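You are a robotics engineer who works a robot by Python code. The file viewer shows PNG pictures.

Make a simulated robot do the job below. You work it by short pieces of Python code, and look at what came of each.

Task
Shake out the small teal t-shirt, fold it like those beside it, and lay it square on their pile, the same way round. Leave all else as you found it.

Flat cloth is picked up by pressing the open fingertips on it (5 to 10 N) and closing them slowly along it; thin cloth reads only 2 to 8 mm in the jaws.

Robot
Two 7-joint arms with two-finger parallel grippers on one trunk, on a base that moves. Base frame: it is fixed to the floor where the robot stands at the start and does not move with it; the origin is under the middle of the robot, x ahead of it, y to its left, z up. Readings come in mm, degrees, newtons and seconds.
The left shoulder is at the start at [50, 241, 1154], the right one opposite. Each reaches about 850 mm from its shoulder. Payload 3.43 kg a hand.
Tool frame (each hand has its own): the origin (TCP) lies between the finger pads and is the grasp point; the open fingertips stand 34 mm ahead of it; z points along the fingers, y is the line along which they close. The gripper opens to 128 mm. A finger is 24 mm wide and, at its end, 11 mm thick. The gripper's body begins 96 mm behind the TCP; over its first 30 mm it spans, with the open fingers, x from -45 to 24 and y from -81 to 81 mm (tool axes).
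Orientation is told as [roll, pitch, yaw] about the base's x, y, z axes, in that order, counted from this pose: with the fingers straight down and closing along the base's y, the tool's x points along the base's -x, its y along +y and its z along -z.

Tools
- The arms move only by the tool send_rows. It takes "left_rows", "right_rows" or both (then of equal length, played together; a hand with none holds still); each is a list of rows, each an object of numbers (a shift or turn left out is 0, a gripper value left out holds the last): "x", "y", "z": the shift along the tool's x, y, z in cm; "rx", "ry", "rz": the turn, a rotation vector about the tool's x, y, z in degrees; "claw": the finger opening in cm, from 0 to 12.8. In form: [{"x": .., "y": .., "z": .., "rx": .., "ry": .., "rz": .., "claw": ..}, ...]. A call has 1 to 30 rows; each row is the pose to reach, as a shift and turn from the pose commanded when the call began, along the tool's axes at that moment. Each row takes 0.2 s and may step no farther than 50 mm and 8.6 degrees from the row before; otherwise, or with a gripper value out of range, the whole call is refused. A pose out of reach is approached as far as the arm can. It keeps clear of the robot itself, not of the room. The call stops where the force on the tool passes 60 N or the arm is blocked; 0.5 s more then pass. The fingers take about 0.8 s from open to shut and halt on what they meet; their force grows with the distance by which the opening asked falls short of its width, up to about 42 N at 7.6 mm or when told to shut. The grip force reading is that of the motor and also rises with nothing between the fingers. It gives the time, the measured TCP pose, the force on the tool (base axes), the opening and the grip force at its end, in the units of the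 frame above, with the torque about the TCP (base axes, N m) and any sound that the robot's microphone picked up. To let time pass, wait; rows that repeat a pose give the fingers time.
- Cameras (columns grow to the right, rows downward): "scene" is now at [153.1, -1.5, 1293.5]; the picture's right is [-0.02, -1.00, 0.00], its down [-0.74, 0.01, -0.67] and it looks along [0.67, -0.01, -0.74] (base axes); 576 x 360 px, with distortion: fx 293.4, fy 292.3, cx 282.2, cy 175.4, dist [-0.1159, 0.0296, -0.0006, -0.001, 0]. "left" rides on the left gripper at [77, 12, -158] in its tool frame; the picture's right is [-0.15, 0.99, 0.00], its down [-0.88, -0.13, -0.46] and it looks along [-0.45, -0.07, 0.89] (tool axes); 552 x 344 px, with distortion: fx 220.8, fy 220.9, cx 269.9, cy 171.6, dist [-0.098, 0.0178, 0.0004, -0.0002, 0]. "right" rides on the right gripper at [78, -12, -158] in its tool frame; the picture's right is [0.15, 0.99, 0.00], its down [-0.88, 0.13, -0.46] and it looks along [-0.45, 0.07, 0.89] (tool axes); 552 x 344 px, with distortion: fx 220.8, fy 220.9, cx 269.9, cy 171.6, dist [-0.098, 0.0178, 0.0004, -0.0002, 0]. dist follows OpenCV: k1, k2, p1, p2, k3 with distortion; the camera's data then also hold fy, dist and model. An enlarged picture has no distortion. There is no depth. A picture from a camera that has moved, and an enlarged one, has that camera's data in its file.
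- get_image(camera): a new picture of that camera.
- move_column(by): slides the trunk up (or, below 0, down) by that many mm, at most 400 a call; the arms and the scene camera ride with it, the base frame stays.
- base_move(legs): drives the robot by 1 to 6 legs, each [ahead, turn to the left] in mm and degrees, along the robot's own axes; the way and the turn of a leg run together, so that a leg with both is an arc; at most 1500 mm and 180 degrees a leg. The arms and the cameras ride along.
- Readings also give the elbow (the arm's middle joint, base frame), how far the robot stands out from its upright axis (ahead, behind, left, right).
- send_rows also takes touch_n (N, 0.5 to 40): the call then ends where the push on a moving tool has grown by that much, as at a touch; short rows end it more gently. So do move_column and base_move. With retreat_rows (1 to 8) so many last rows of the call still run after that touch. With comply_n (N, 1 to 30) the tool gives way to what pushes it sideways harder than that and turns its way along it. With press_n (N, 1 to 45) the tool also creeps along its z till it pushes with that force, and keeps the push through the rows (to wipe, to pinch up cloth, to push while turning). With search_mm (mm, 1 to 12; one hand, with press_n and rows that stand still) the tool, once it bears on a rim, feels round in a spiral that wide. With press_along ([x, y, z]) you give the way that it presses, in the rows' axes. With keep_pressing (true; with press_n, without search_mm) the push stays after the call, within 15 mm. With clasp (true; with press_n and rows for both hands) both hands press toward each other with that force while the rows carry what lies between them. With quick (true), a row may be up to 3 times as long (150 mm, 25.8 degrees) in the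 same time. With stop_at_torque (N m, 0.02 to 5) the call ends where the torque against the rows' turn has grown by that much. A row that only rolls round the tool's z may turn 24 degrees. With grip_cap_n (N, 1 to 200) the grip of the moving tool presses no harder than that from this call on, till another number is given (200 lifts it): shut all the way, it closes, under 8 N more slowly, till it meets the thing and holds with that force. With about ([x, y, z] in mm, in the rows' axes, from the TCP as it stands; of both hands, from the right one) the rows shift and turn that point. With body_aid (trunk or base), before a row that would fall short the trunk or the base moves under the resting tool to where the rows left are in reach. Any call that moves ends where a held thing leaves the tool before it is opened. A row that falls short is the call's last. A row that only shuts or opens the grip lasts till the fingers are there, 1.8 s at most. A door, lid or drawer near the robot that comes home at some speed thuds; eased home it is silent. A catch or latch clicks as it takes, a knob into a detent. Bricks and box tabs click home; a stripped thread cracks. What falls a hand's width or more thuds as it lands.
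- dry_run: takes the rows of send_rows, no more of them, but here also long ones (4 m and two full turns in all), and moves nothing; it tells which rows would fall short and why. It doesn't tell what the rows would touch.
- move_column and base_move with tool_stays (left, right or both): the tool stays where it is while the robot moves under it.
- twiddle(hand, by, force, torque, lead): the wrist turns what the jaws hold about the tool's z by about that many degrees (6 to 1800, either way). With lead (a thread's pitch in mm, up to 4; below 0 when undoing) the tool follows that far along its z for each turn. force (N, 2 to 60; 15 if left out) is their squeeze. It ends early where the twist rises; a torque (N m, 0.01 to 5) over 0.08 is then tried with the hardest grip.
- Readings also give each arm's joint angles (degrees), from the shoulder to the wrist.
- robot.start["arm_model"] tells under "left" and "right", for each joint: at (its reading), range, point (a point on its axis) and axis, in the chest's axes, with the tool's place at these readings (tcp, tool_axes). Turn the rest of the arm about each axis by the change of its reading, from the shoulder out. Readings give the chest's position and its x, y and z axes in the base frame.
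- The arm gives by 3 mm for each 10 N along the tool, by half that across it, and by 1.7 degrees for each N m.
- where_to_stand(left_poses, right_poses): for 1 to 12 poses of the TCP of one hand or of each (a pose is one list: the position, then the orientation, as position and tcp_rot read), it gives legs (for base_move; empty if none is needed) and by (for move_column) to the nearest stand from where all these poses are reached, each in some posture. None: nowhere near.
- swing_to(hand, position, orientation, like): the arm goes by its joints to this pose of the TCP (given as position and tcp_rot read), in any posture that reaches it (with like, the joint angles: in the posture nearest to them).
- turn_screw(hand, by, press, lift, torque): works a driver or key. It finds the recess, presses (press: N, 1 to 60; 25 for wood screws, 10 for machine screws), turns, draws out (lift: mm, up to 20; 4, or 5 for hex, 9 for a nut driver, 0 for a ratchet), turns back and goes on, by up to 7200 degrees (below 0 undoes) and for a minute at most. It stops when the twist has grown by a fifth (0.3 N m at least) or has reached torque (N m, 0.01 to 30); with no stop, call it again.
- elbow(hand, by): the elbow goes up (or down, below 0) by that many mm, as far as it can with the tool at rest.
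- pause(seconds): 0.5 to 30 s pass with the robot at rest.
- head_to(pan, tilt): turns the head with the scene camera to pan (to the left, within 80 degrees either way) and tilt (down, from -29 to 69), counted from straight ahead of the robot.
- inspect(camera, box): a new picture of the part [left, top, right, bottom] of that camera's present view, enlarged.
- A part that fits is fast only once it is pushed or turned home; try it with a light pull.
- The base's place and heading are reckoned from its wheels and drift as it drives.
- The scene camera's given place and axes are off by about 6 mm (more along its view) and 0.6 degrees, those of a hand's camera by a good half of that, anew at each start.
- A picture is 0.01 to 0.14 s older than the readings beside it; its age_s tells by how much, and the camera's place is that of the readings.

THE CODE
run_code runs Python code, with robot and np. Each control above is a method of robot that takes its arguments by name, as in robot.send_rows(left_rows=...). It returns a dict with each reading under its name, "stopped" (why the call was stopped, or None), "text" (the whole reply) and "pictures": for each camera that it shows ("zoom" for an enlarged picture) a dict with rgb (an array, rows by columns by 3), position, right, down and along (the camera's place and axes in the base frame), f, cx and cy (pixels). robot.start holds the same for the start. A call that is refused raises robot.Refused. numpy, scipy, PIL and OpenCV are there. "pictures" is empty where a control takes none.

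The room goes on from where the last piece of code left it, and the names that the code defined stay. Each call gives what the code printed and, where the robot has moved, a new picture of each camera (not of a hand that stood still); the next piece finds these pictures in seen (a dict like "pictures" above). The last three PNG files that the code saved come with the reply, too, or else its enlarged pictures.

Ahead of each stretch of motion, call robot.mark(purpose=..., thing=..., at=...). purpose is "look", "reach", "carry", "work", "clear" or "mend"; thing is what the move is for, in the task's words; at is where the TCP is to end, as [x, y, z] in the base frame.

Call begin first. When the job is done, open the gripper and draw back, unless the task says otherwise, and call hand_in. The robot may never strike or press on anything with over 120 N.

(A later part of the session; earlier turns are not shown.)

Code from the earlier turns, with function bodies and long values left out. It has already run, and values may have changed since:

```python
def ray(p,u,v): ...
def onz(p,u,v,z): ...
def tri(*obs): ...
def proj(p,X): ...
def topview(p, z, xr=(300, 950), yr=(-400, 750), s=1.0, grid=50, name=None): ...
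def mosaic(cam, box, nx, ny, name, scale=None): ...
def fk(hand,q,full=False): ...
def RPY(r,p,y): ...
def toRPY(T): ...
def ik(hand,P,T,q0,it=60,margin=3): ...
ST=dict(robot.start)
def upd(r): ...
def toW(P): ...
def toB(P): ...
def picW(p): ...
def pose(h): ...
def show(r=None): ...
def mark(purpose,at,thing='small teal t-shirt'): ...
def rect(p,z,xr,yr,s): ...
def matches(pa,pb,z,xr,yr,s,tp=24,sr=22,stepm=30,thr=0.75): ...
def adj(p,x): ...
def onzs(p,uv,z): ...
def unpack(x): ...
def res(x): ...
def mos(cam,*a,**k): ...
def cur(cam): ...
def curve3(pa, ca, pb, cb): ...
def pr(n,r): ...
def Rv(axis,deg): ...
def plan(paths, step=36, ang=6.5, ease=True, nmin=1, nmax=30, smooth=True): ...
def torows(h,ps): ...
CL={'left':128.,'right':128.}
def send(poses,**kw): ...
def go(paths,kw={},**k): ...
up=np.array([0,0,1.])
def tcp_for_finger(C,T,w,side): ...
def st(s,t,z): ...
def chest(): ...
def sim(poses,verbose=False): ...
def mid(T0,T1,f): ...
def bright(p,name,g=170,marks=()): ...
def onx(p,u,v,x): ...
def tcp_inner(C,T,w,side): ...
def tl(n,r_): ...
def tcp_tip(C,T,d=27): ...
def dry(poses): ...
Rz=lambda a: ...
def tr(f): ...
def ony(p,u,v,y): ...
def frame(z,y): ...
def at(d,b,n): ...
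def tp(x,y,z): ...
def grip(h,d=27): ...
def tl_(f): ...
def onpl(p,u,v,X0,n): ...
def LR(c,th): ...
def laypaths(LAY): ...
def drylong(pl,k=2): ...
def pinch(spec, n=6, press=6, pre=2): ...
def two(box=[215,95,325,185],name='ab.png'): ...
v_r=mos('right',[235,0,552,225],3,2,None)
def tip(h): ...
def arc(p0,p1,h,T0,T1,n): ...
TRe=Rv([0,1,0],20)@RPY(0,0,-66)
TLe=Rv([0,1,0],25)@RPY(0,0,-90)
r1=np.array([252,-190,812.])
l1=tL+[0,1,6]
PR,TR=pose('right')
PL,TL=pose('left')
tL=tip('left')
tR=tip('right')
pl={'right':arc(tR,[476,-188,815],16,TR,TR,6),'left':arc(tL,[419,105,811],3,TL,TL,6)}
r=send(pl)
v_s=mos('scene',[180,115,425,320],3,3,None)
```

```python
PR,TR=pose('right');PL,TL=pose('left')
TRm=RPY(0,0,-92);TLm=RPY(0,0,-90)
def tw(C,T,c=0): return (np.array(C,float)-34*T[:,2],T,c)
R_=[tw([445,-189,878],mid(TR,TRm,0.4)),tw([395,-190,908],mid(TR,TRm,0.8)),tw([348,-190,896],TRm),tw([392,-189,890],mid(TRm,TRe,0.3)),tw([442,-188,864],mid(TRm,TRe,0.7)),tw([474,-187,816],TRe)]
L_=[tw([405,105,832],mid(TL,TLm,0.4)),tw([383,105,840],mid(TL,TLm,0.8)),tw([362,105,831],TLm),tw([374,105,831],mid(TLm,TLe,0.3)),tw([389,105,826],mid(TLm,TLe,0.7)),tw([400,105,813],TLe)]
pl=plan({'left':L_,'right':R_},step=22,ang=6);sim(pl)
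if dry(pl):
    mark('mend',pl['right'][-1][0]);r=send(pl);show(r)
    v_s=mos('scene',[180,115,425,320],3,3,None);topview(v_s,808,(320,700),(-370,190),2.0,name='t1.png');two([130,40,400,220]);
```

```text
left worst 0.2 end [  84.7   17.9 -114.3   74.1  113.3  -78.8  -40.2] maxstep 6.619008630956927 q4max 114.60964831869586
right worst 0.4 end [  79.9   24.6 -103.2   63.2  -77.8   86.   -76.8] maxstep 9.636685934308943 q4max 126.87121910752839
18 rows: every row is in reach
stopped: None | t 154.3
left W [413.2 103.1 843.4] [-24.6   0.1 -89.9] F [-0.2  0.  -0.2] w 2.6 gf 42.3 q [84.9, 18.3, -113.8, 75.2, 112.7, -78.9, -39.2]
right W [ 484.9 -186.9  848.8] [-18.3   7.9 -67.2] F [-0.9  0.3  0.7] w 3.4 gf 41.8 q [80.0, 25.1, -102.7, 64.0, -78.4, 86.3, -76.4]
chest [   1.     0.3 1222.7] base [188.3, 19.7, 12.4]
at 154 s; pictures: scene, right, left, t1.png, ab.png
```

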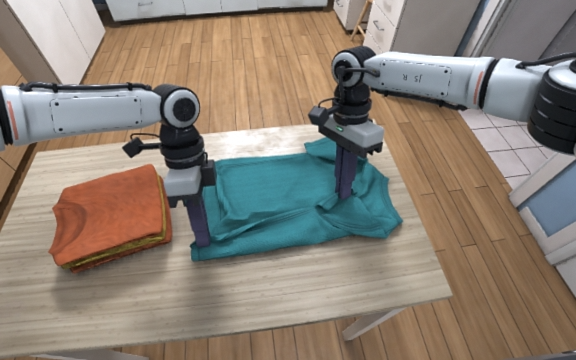

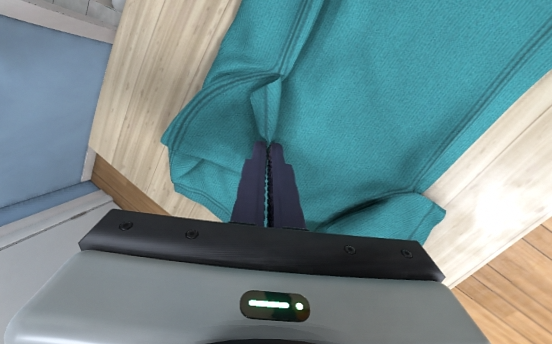

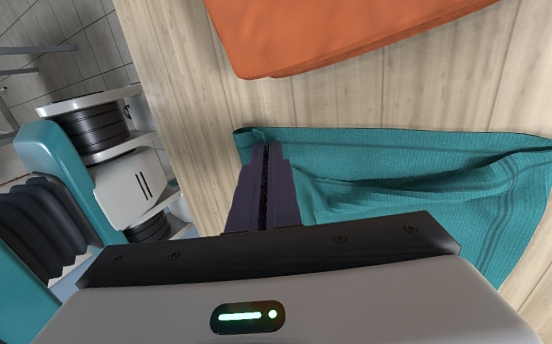

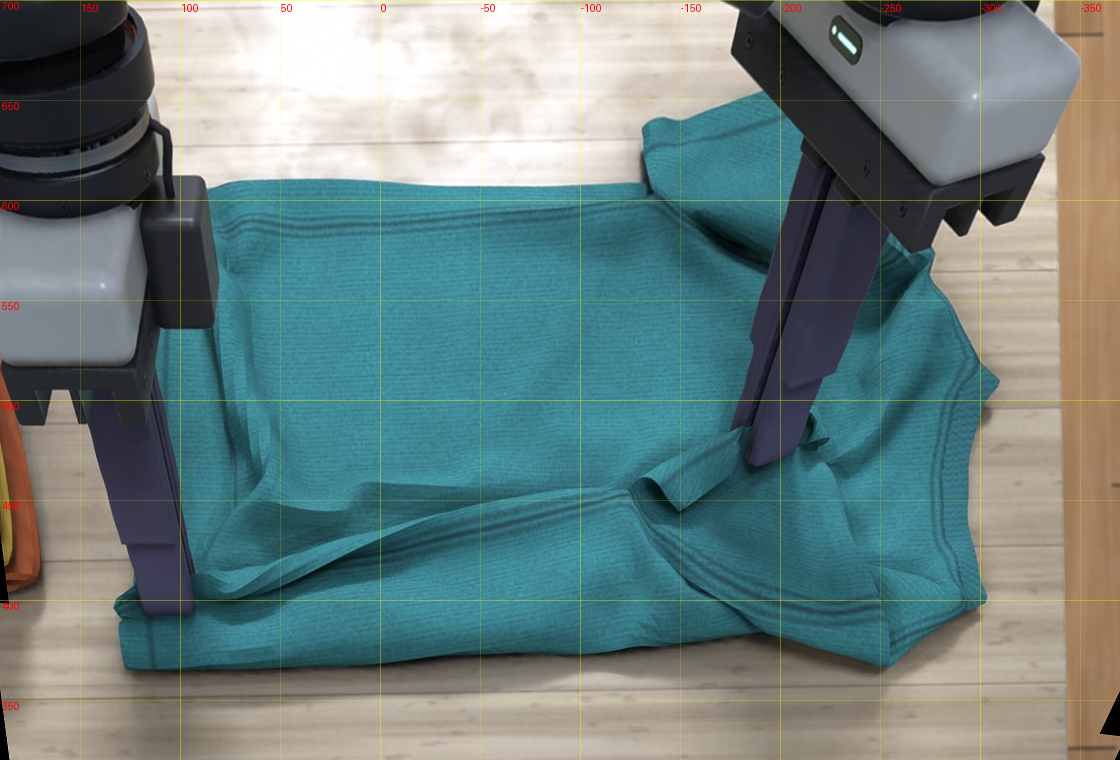

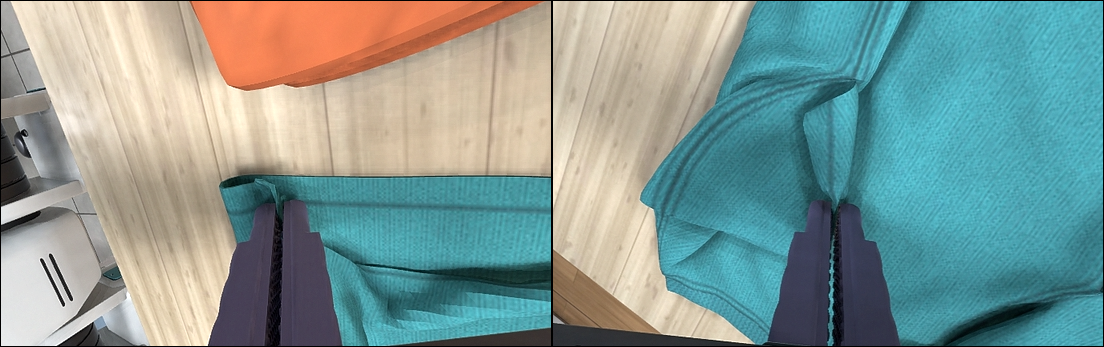

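```python
PR,TR=pose('right');PL,TL=pose('left');tL=tip('left');tR=tip('right')
yR=TR[:,1].copy();yR[2]=0;yR/=np.linalg.norm(yR)
TLf=RPY(0,0,-90);TRf=RPY(0,0,-78)
L_=[tw(tL+[5,0,2],TL,14),tw(tL+[10,0,4],TL,24),tw(tL+[22,0,10],TL,26),tw(tL+[40,0,28],mid(TL,TLf,0.2),28),tw(tL+[62,0,52],mid(TL,TLf,0.45),32),tw([490,104,885],mid(TL,TLf,0.7),36),tw([515,104,893],mid(TL,TLf,0.9),40),tw([525,104,895],TLf,40)]
R_=[tw(tR+5*yR+2*up,TR,14),tw(tR+10*yR+4*up,TR,24),tw(tR+22*yR+10*up,TR,26),tw(tR+38*yR+28*up,mid(TR,TRf,0.2),28),tw(tR+55*yR+52*up,mid(TR,TRf,0.45),32),tw([545,-175,888],mid(TR,TRf,0.7),36),tw([560,-180,897],mid(TR,TRf,0.9),40),tw([567,-182,900],TRf,40)]
pl={'left':L_,'right':R_};sim(pl)
if dry(pl):
    mark('clear',pl['right'][-1][0]);r=send(pl);show(r)
    v_s=mos('scene',[180,115,425,320],3,3,None);topview(v_s,808,(320,700),(-370,190),2.0,name='t1.png')
```

```text
left worst 0.3 end [  97.7   19.8 -112.8   78.7  101.6  -71.9  -34.5] maxstep 4.2300992886465 q4max 78.68117560655972
right worst 0.3 end [  90.7   27.5 -101.4   70.2  -85.6   79.8  -59.7] maxstep 6.4255273565582485 q4max 70.23055771559982
8 rows: every row is in reach
stopped: None | t 156.6
left W [527.4 103.8 929.8] [ -0.3   0.2 -89.9] F [ 0.3 -0.2 -0.7] w 39.6 gf 0.1 q [98.0, 18.9, -114.1, 77.3, 102.9, -71.4, -35.3]
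right W [ 569.1 -181.2  932.4] [ -0.3  -0.1 -77.9] F [-0.  -0.5  0. ] w 40.3 gf 0.1 q [90.9, 26.8, -102.6, 69.1, -84.8, 79.2, -60.5]
chest [   1.4    0.7 1224.9] base [188.3, 19.7, 12.4]
at 157 s; pictures: scene, right, left, t1.png
```

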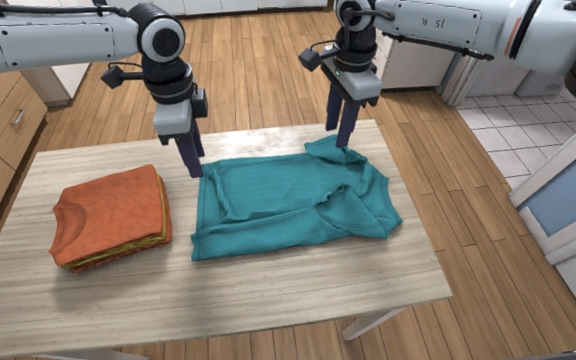

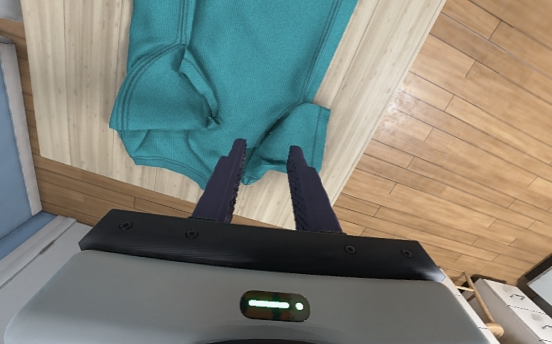

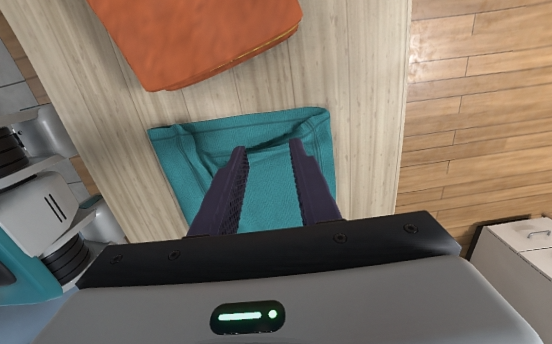

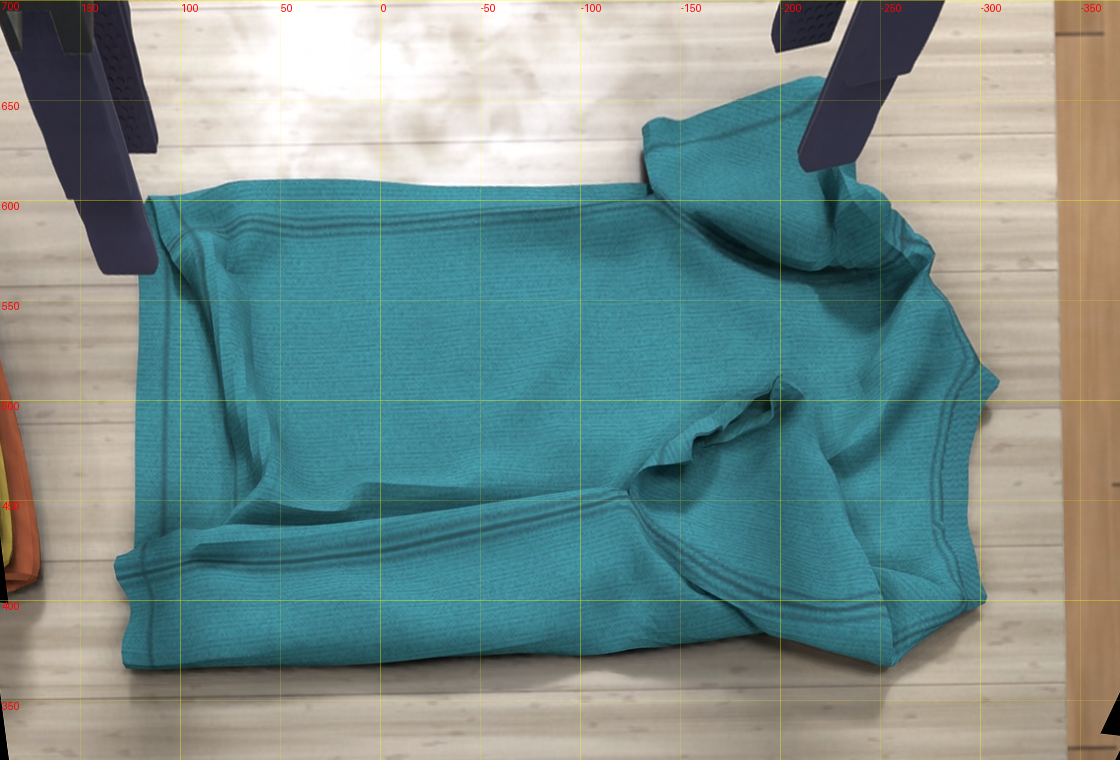

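```python
v_l=mos('left',[140,95,345,235],3,2,None);bright(v_l,'v_l.png',g=170)
v_r=mos('right',[100,10,345,200],3,2,None);bright(v_r,'v_r.png',g=170)
f_s=mos('scene',[185,150,285,265],2,2,None);bright(f_s,'f_s.png',g=170)
```

```text
at 157 s; pictures: v_l.png, v_r.png, f_s.png
```

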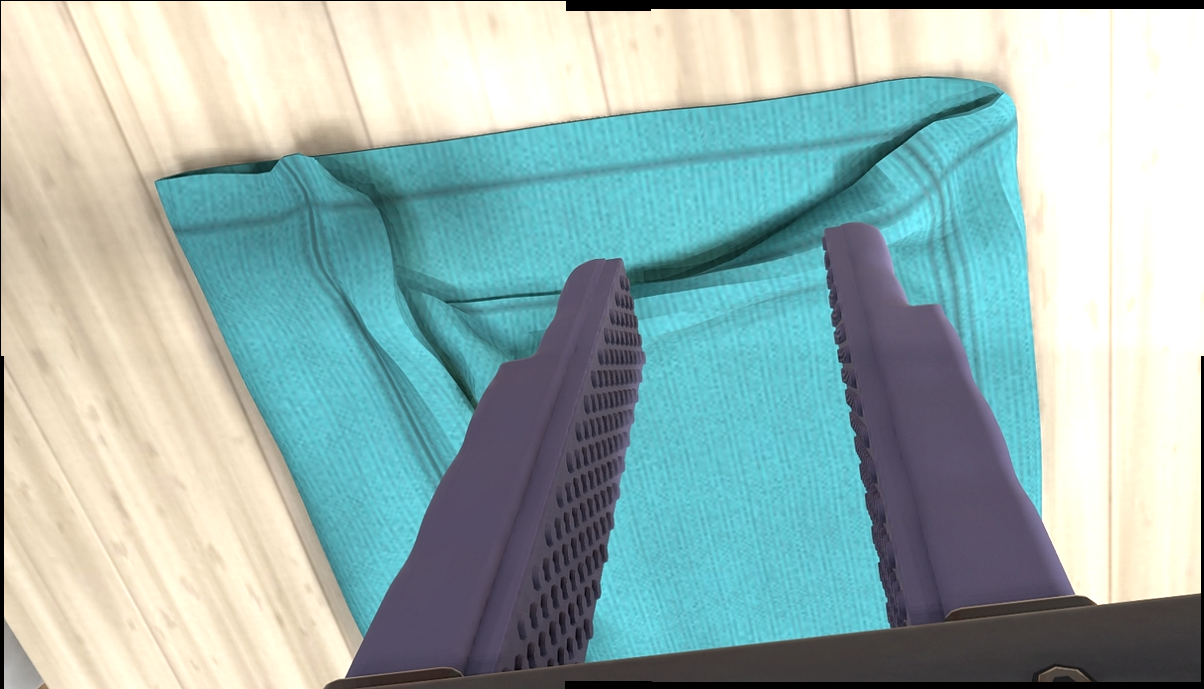

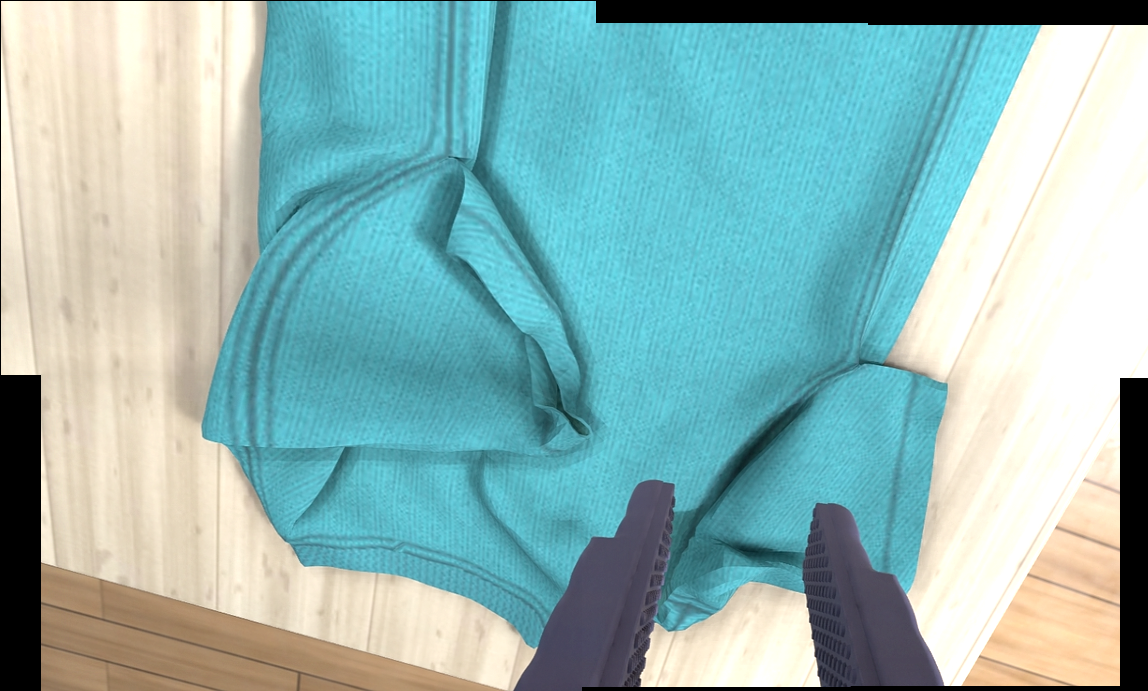

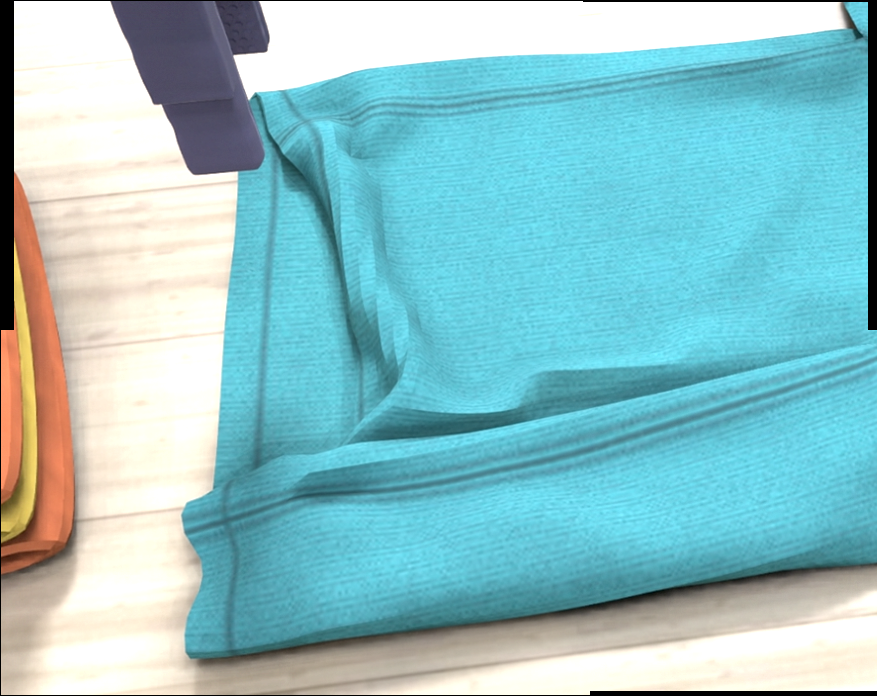

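```python
print('corner',tri((v_l,1003,93),(f_s,257,94)))
print('seam edge',tri((v_l,893,150),(f_s,280,141)))
print('seam stitch',tri((v_l,935,178),(f_s,315,126)))
print('tuck',tri((v_l,410,290),(f_s,345,444)))
print('P hem mid',onz(v_l,600,118,802),onz(f_s,228,300,802))
print('near corner',tri((v_l,156,181),(f_s,188,657)),'near seam',tri((v_l,295,154),(f_s,186,522)))
g_s=mos('scene',[295,125,410,245],2,3,None);bright(g_s,'g_s.png',g=170)
```

```text
corner (array([601.9, 115.5, 806.7]), [0.2, 0.2])
seam edge (array([571.1, 104.8, 812.6]), [1.2, 1.2])
seam stitch (array([583.3,  92.8, 804.6]), [1.3, 1.3])
tuck (array([430.6,  81.1, 816.1]), [5.4, 5.4])
P hem mid [490.7 123.8 802. ] [506.6 123.3 802. ]
near corner (array([365.1, 126.7, 811.9]), [0.1, 0.1]) near seam (array([409.6, 129.1, 817.7]), [0.3, 0.3])
at 157 s; pictures: g_s.png
```

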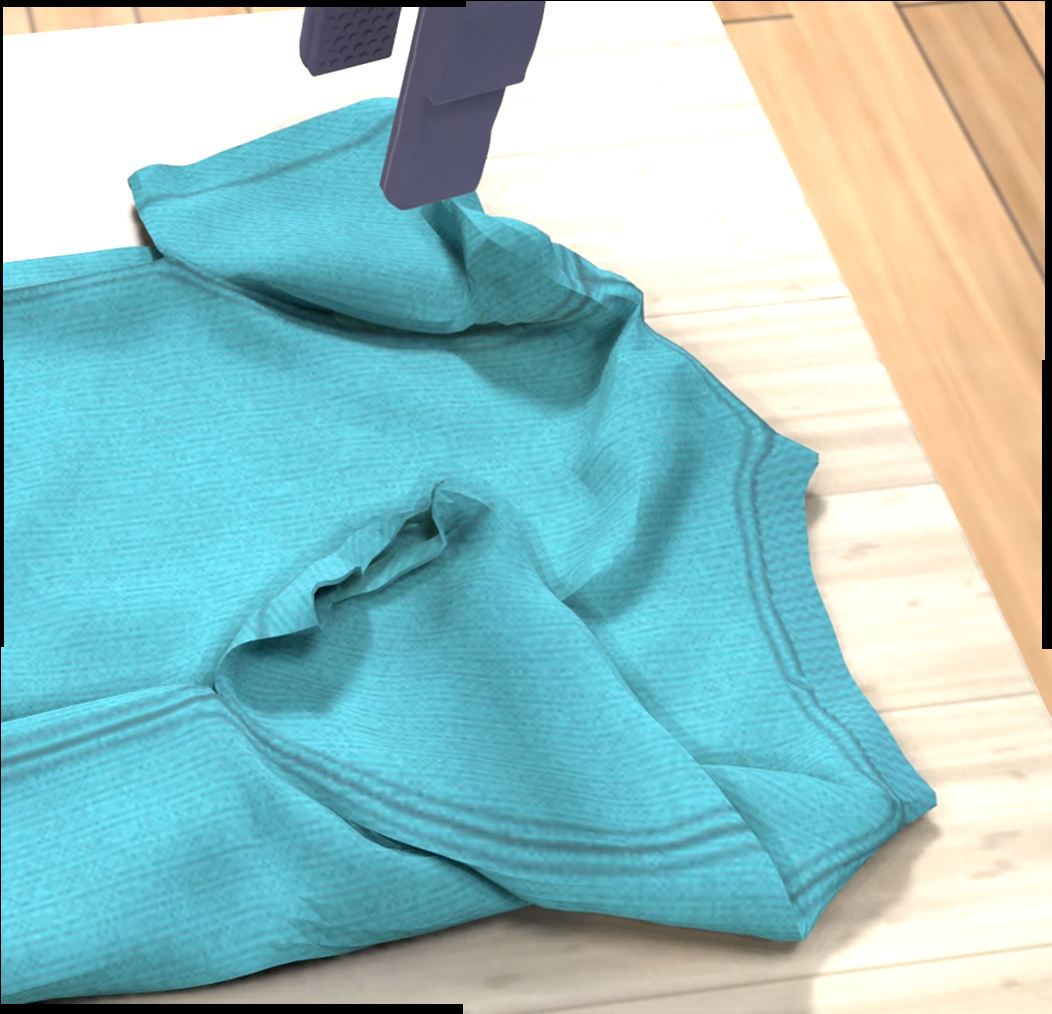

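```python
print('cuff low',tri((v_r,947,384),(g_s,128,182)),'armpit',tri((v_r,860,362),(g_s,165,258)))
for r_ in curve3(v_r,[(938,420),(930,480),(921,540),(914,585)],g_s,[(128,182),(145,166),(190,165),(260,135),(340,104),(375,97),(400,99)]):print('cuff',r_)
for r_ in curve3(v_r,[(905,420),(897,480),(890,540)],g_s,[(140,205),(220,186),(290,165),(360,142),(392,120)]):print('stitch',r_)
print('near sh',tri((v_r,203,436),(g_s,802,940)),'near collar',tri((v_r,305,566),(g_s,936,800)),'far collar',tri((v_r,533,646),(g_s,818,457)),'far sh',tri((v_r,672,630),(g_s,642,293)))
print('near armpit',tri((v_r,470,160),(g_s,214,690)),'cuff tip',tri((v_r,592,433),(g_s,441,483)))
for cz in(1225,1150,1110):
    for tl_a in(0,-6):
        q,e=ik('right',np.array([642,-185,837-cz]),Rv([0,1,0],tl_a)@RPY(0,0,-76),ST['right_joint angles'],it=200,margin=2);print(cz,tl_a,q,round(e,1))
```

```text
cuff low (array([ 637.7, -132.4,  804.7]), [0.8, 0.8]) armpit (array([ 599.8, -136.5,  811.7]), [0.3, 0.3])
cuff (array([ 639.6, -146.8,  808.7]), [0.1, 0.1])
cuff (array([ 648.7, -171.2,  807.3]), [0.1, 0.1])
cuff (array([ 656.9, -196.8,  809. ]), [0.0, 0.0])
cuff (array([ 666.8, -220.3,  802.6]), [0.0, 0.0])
stitch (array([ 626.4, -151.3,  810.5]), [0.1, 0.1])
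stitch (array([ 635.8, -176.2,  806.4]), [0.0, 0.0])
stitch (array([ 646.2, -203.3,  803.4]), [0.1, 0.1])
near sh (array([ 364.4, -253.7,  814.6]), [1.0, 1.0]) near collar (array([ 402.2, -306.2,  804.1]), [1.2, 1.2]) far collar (array([ 508.9, -310.1,  807.9]), [0.7, 0.7]) far sh (array([ 567.6, -274.1,  815.6]), [0.6, 0.6])
near armpit (array([ 448.2, -122.2,  817.3]), [0.0, 0.0]) cuff tip (array([ 509.7, -199.5,  811.6]), [0.6, 0.6])
1225 0 [  76.3   -1.6 -100.4    7.5  -81.9   74.8  -94.7] 2.0
1225 -6 [  78.9   12.7 -102.5   37.9  -87.7   66.8  -77.4] 0.5
1150 0 [  85.4    9.2 -100.8   30.1  -82.3   80.2  -83.3] 0.2
1150 -6 [  86.7   17.  -101.7   46.9  -86.7   73.4  -73.6] 0.1
1110 0 [  89.3   10.7 -100.3   33.4  -81.6   83.7  -81.7] 0.1
1110 -6 [  90.6   18.1 -100.9   49.1  -85.7   77.2  -73. ] 0.0
at 157 s; pictures: none, as the robot has not moved
```

```python
TRf=Rv([0,1,0],-2)@RPY(0,0,-71);TLf=RPY(0,0,-90)
Lt=np.array([591,101,807.]);Rt=np.array([645,-188,807.])
pl=plan({'left':[tw(Lt+[0,0,98],TLf,34)],'right':[tw(Rt+[-2,0,98],TRf,28)]},step=30)
mark('reach',Rt+34*up)
if dry(pl):
    r=send(pl);r=upd(robot.move_column(by=-82));show(r)
    pl=plan({'left':[tw(Lt,TLf,34)],'right':[tw(Rt,TRf,28)]},step=12)
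    if dry(pl):
        r=send(pl);show(r);two([205,85,335,195]);
```

```text
4 rows: every row is in reach
stopped: None | t 159.8
left W [588.7 101.1 855.4] [  0.2   0.  -89.9] F [ 0.1 -0.4 -0.2] w 34.4 gf 0.1 q [94.5, 10.9, -111.2, 55.6, 105.4, -75.9, -47.9]
right W [ 643.1 -188.9  856.8] [  2.2  -0.3 -70.8] F [ 0.7 -0.2  0. ] w 28.3 gf 0.0 q [88.7, 14.1, -100.5, 39.5, -83.0, 80.2, -84.1]
chest [   0.2   -0.6 1142.9] base [188.3, 19.7, 12.4]
3 rows: every row is in reach
stopped: None | t 160.7
left W [593.  100.8 841.2] [  0.1  -0.2 -90.4] F [0.2 0.4 0.2] w 34.4 gf 0.1 q [92.6, 10.0, -111.0, 53.2, 104.8, -75.1, -49.6]
right W [ 643.9 -188.3  840.2] [  1.8  -0.8 -70.8] F [ 0.5 -0.4 -0.6] w 28.3 gf 0.0 q [87.0, 12.6, -100.8, 36.8, -83.5, 79.1, -85.1]
chest [   0.5   -0.6 1142.9] base [188.3, 19.7, 12.4]
at 161 s; pictures: scene, right, left, ab.png
```

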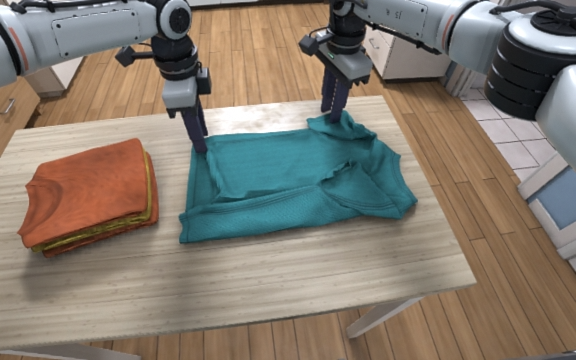

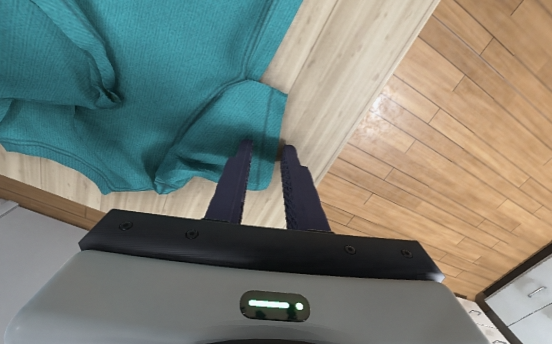

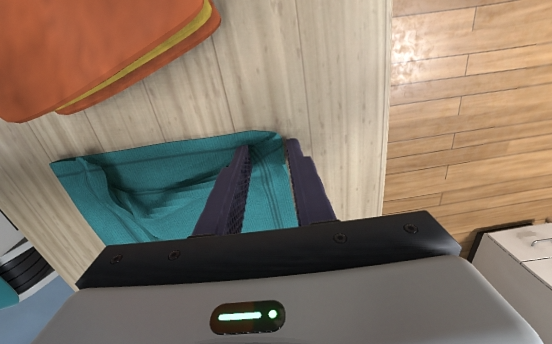

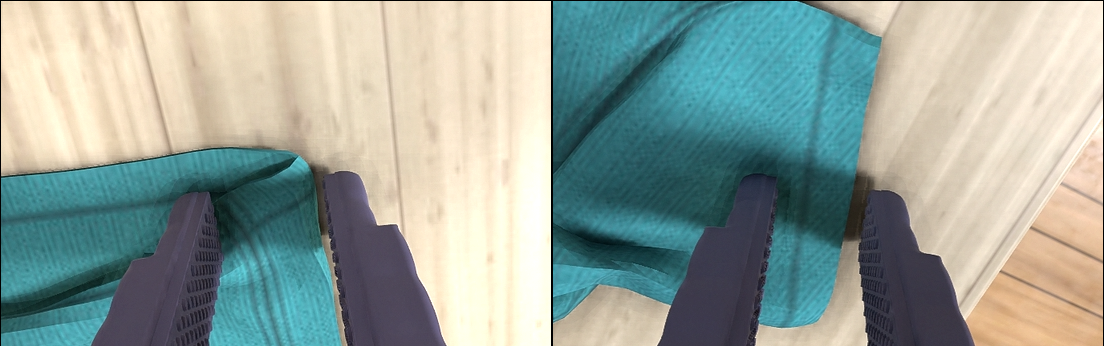

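```python
def pinch(spec,n=5,press=6,pre=2,last=9):
    ps={}
    for h,sh in spec.items():
        P,T=pose(h);w=CL[h];sh=np.array(sh,float)
        ws=list(np.linspace(w,last,n+1)[1:])+[0,0,0]
        ps[h]=[(P,T,w)]*pre+[(P+sh*(1-c/w),T,c) for c in ws]
    r=send(ps,press_n=press);show(r);return r
mark('work',Rt+30*up)
r=pinch({'left':[-13,0,0],'right':[-4,-1,0]},n=4)
two([205,85,335,195]);
v_s=mos('scene',[170,95,430,260],3,2,None);topview(v_s,808,(320,700),(-370,190),2.0,name='t1.png')
```

```text
stopped: None | t 162.8
left W [579.4 100.8 836.9] [  0.   -0.2 -90.2] F [-0.7  0.7  6.7] w 3.2 gf 42.4 q [92.6, 12.0, -111.0, 58.0, 103.8, -74.0, -46.7]
right W [ 641.1 -189.8  837.2] [  1.9  -0.9 -71.4] F [ 0.2 -0.6  4.6] w 2.6 gf 23.0 q [86.7, 13.7, -101.0, 39.0, -83.9, 78.3, -83.4]
chest [  -0.1    0.8 1143.1] base [188.3, 19.7, 12.4]
at 163 s; pictures: scene, right, left, ab.png, t1.png
```

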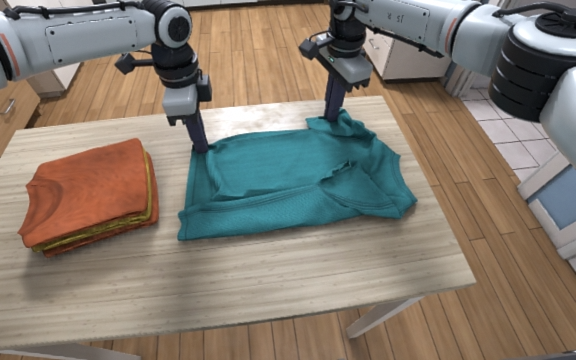

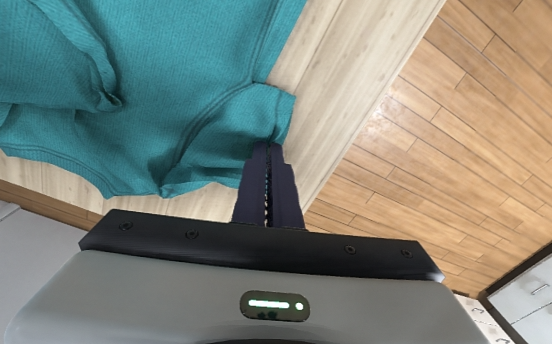

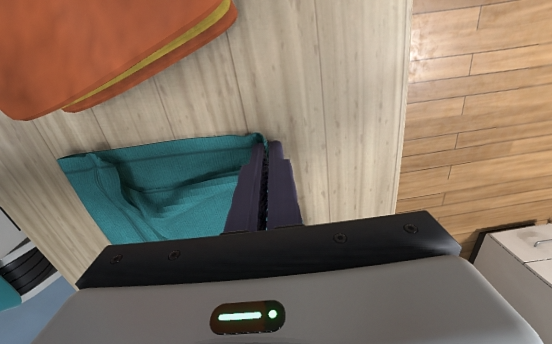

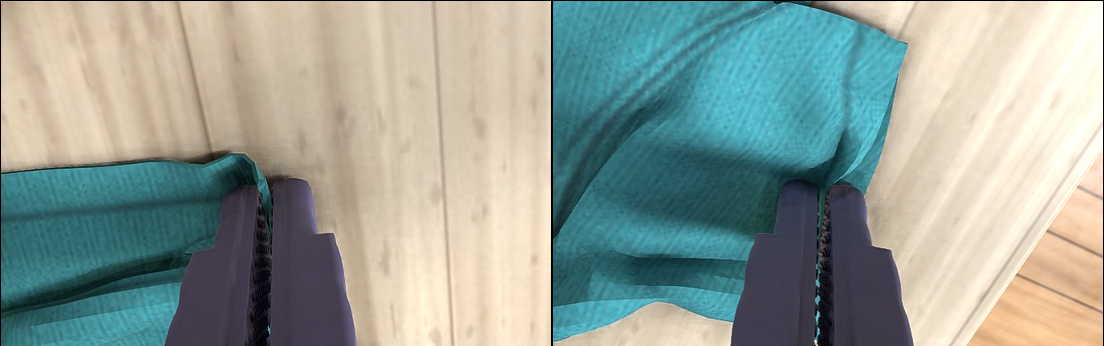

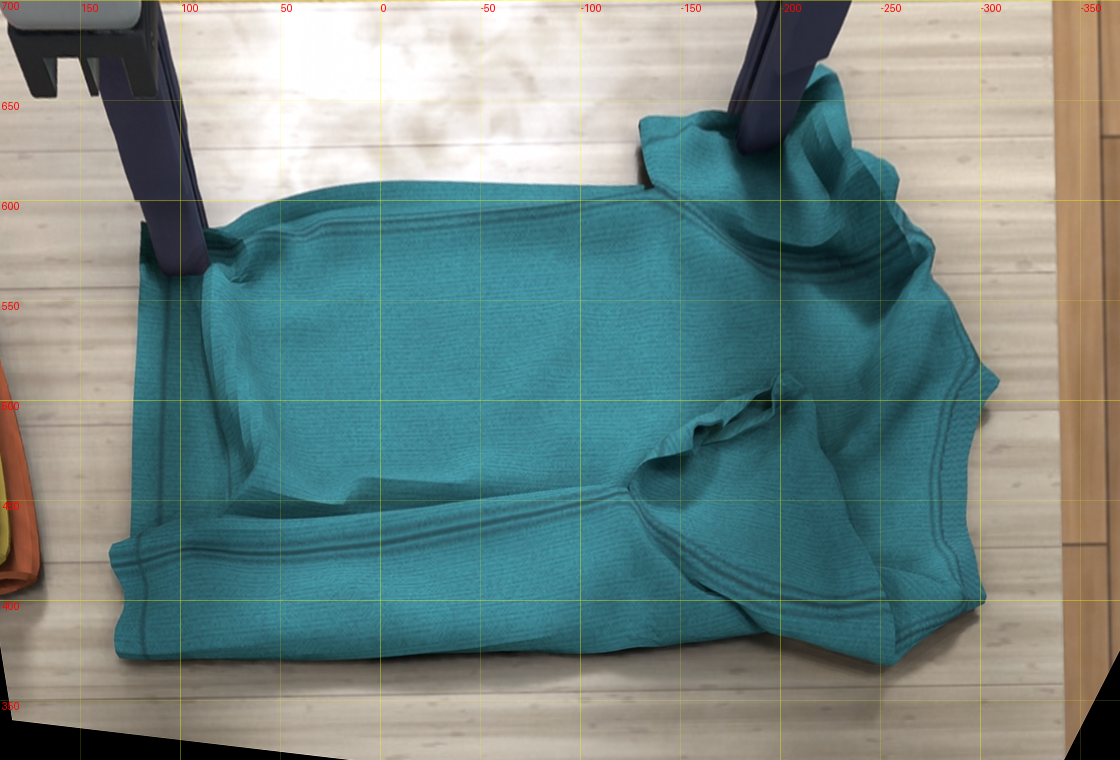

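```python
PR,TR=pose('right');PL,TL=pose('left');tL=tip('left');tR=tip('right')
TR1=Rv([0,1,0],-9)@RPY(0,0,-63);TRe=Rv([0,1,0],-22)@RPY(0,0,-116);TLe=Rv([0,1,0],-25)@RPY(0,0,-90)
r1=np.array([650,-186,828.]);l1=tL+[0,1,5]
def arc2(p0,p1,h,T0,T1,n,f0=0.0):
    return arc(p0,p1,h,T0,T1,n)
pl={'left':[(PL+[0,0,3],TL,0),tw(l1,TL),tw(l1,TL)]+arc(l1,[521,102,816],24,TL,TLe,14),
    'right':[(PR+[1,0,8],TR,0),tw([647,-188,820],mid(TR,TR1,0.55)),tw(r1,TR1)]+arc(r1,[451,-187,825],70,TR1,TRe,14)}
sim(pl)
if dry(pl):
    mark('work',pl['right'][-1][0]);r=send(pl);show(r)
    v_s=mos('scene',[170,95,430,260],3,2,None);topview(v_s,810,(320,620),(-370,190),2.0,name='t1.png');two([130,40,400,220]);
```

```text
left worst 0.4 end [ 103.7   24.8 -121.9  107.7   66.3  -59.5    2.3] maxstep 5.617964795480759 q4max 107.65199227794632
right worst 0.4 end [  94.5   49.7 -109.5  126.1 -119.8   71.6   19.4] maxstep 10.815366643471677 q4max 126.15265157582812
17 rows: every row is in reach
stopped: None | t 166.7
left W [507.4 101.6 843.4] [ 24.8   0.2 -90.3] F [-0.2 -0.7  0.7] w 3.2 gf 41.5 q [103.0, 25.0, -121.3, 107.5, 66.1, -60.1, 1.8]
right W [ 436.9 -187.6  852.2] [  19.6    9.1 -114.3] F [ 0.2  0.3 -0.1] w 2.6 gf 22.7 q [93.1, 49.9, -108.2, 126.3, -119.9, 72.4, 19.0]
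chest [   0.6   -0.3 1141.2] base [188.3, 19.7, 12.4]
at 167 s; pictures: scene, right, left, t1.png, ab.png
```

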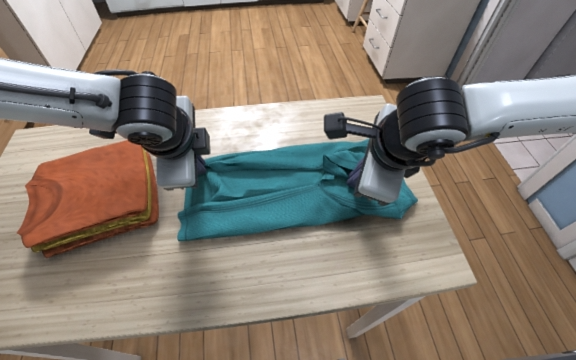

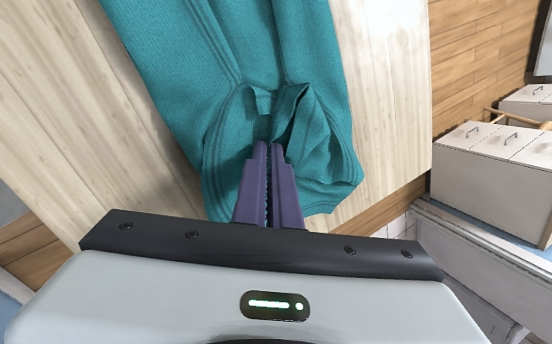

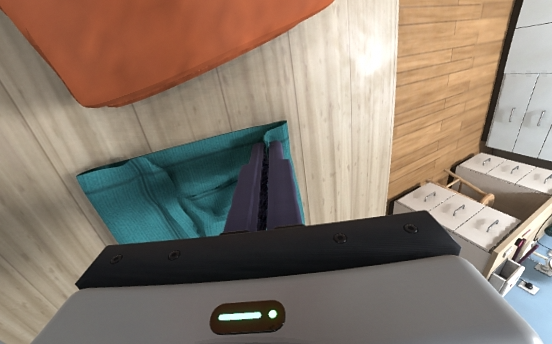

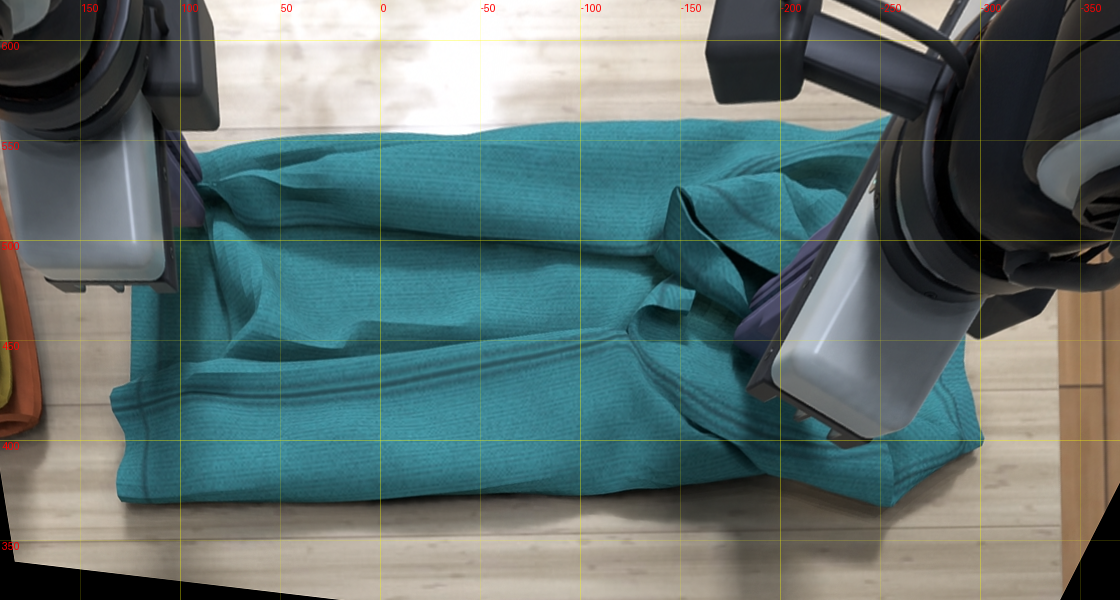

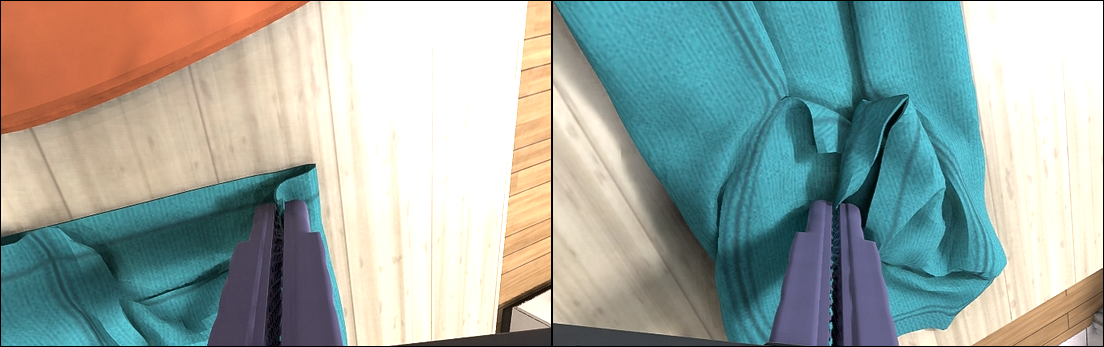

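```python
v_r=mos('right',[100,0,380,235],3,3,None);topview(v_r,812,(340,600),(-330,0),3.0,name='t2.png')
v_l=mos('left',[60,105,330,250],3,2,None);topview(v_l,808,(340,600),(-20,160),3.0,name='t3.png')
```

```text
at 167 s; pictures: t2.png, t3.png
```

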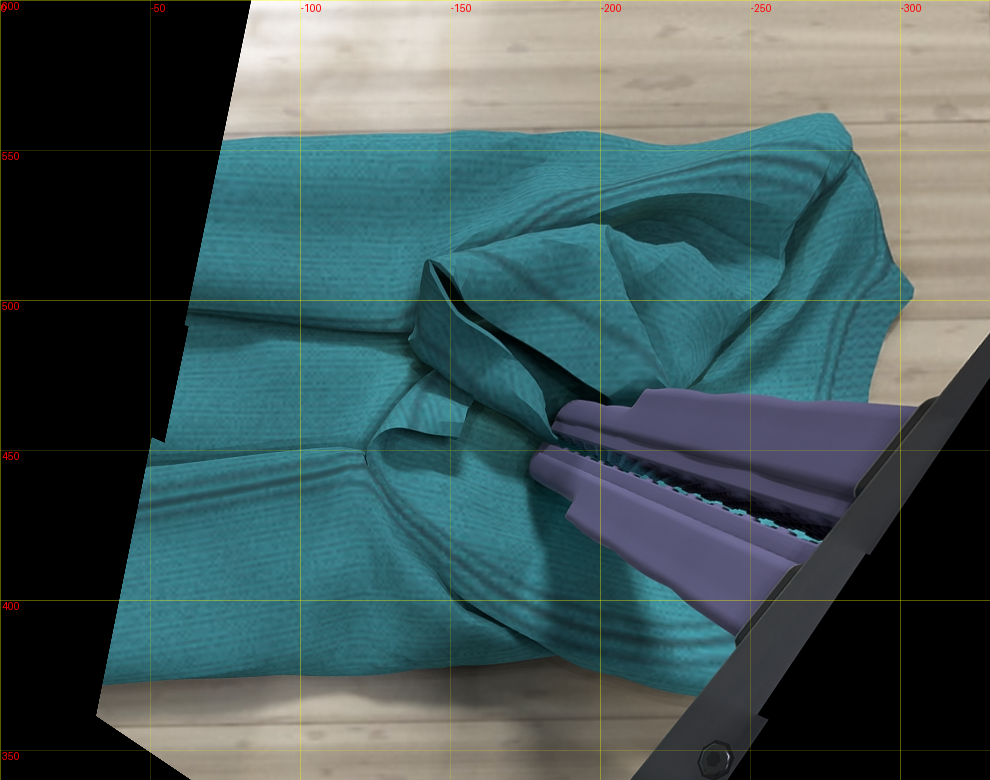

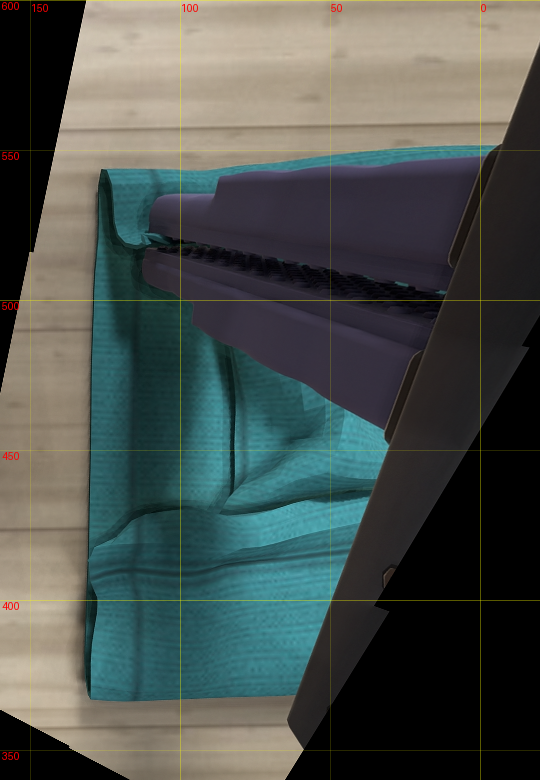

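```python
PR,TR=pose('right');tR=tip('right')
TRe2=Rv([0,1,0],-25)@RPY(0,0,-120)
pl={'right':arc(tR,[424,-178,822],12,TR,TRe2,6)}
if dry(pl):
    mark('work',pl['right'][-1][0]);r=send(pl);show(r)
    v_r=mos('right',[100,0,400,235],3,3,None);topview(v_r,812,(340,600),(-330,0),3.0,name='t2.png')
```

```text
6 rows: every row is in reach
stopped: None | t 168.4
left W [507.6 101.3 843.5] [ 24.8   0.2 -90.3] F [-0.2  0.3  0.9] w 3.2 gf 42.0 q [103.7, 24.6, -122.0, 107.5, 66.4, -59.6, 2.1]
right W [ 409.8 -175.9  853.8] [  21.9   12.1 -117.2] F [-0.  -0.1  0.5] w 2.6 gf 22.7 q [92.1, 49.6, -109.4, 133.7, -127.2, 75.4, 31.2]
chest [   0.7   -0.6 1140.8] base [188.3, 19.7, 12.4]
at 169 s; pictures: scene, right, t2.png
```

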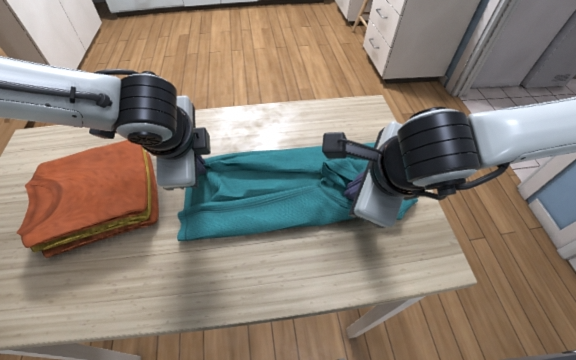

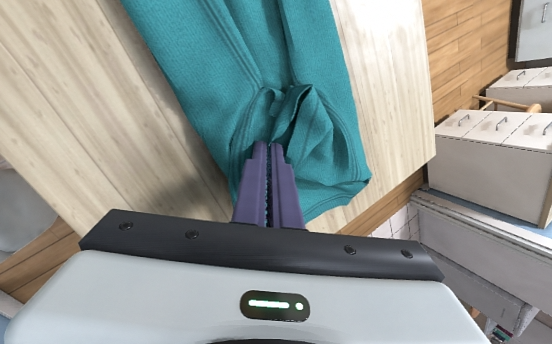

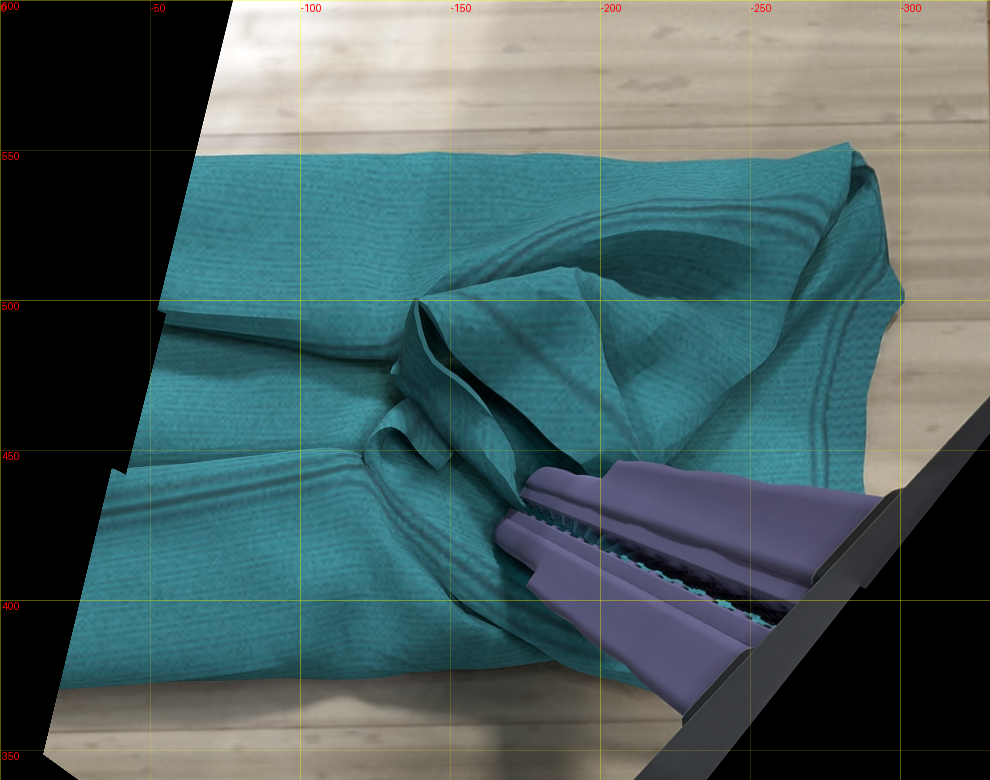

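```python
PR,TR=pose('right');PL,TL=pose('left');tL=tip('left');tR=tip('right')
yR=-TR[:,1].copy();yR[2]=0;yR/=np.linalg.norm(yR)
TL0=Rv([0,1,0],-12)@RPY(0,0,-45);TR0=Rv([0,1,0],-12)@RPY(0,0,-140)
L_=[tw(tL+[-5,0,2],TL,14),tw(tL+[-10,0,4],TL,24),tw(tL+[-22,0,7],TL,26),tw(tL+[-40,2,18],mid(TL,TL0,0.15),28),tw(tL+[-58,8,38],mid(TL,TL0,0.32),32),tw([445,122,870],mid(TL,TL0,0.49),36),tw([428,135,882],mid(TL,TL0,0.66),36),tw([415,145,888],mid(TL,TL0,0.83),36),tw([410,150,890],TL0,36)]
R_=[tw(tR+5*yR+2*up,TR,14),tw(tR+10*yR+4*up,TR,24),tw(tR+20*yR+9*up,TR,26),tw(tR+30*yR+26*up,mid(TR,TR0,0.15),28),tw(tR+28*yR+50*up+[0,-10,0],mid(TR,TR0,0.32),32),tw([415,-195,895],mid(TR,TR0,0.49),36),tw([430,-225,905],mid(TR,TR0,0.66),36),tw([442,-250,910],mid(TR,TR0,0.83),36),tw([446,-260,912],TR0,36)]
pl={'left':L_,'right':R_};sim(pl)
if dry(pl):
    mark('clear',pl['right'][-1][0]);r=send(pl);show(r)
    v_s=mos('scene',[170,120,430,260],3,2,None);topview(v_s,812,(320,620),(-370,190),2.0,name='t1.png')
    v_r=mos('right',[100,0,400,200],3,2,None);bright(v_r,'v_r.png',g=180)
```

```text
left worst 0.4 end [ 113.4   41.1 -112.9  125.    88.3  -72.6   37.5] maxstep 6.177206671855357 q4max 125.53652285316515
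right worst 0.4 end [103.2  61.2 -98.5 119.6 -93.2  83.3  18.6] maxstep 8.169361144382378 q4max 137.21450063454301
9 rows: every row is in reach
stopped: None | t 170.8
left W [400.1 148.9 921.2] [  8.2  -8.4 -45.1] F [0.2 0.4 0.7] w 36.0 gf 0.1 q [112.5, 41.0, -112.1, 125.4, 87.9, -73.0, 38.5]
right W [ 440.1 -261.3  949. ] [   8.     9.4 -139.5] F [-0.6  0.6  0.3] w 36.3 gf 0.0 q [103.1, 61.8, -98.0, 119.9, -93.3, 83.5, 18.4]
chest [   0.7   -0.4 1141.5] base [188.3, 19.7, 12.4]
at 171 s; pictures: scene, right, left, t1.png, v_r.png
```

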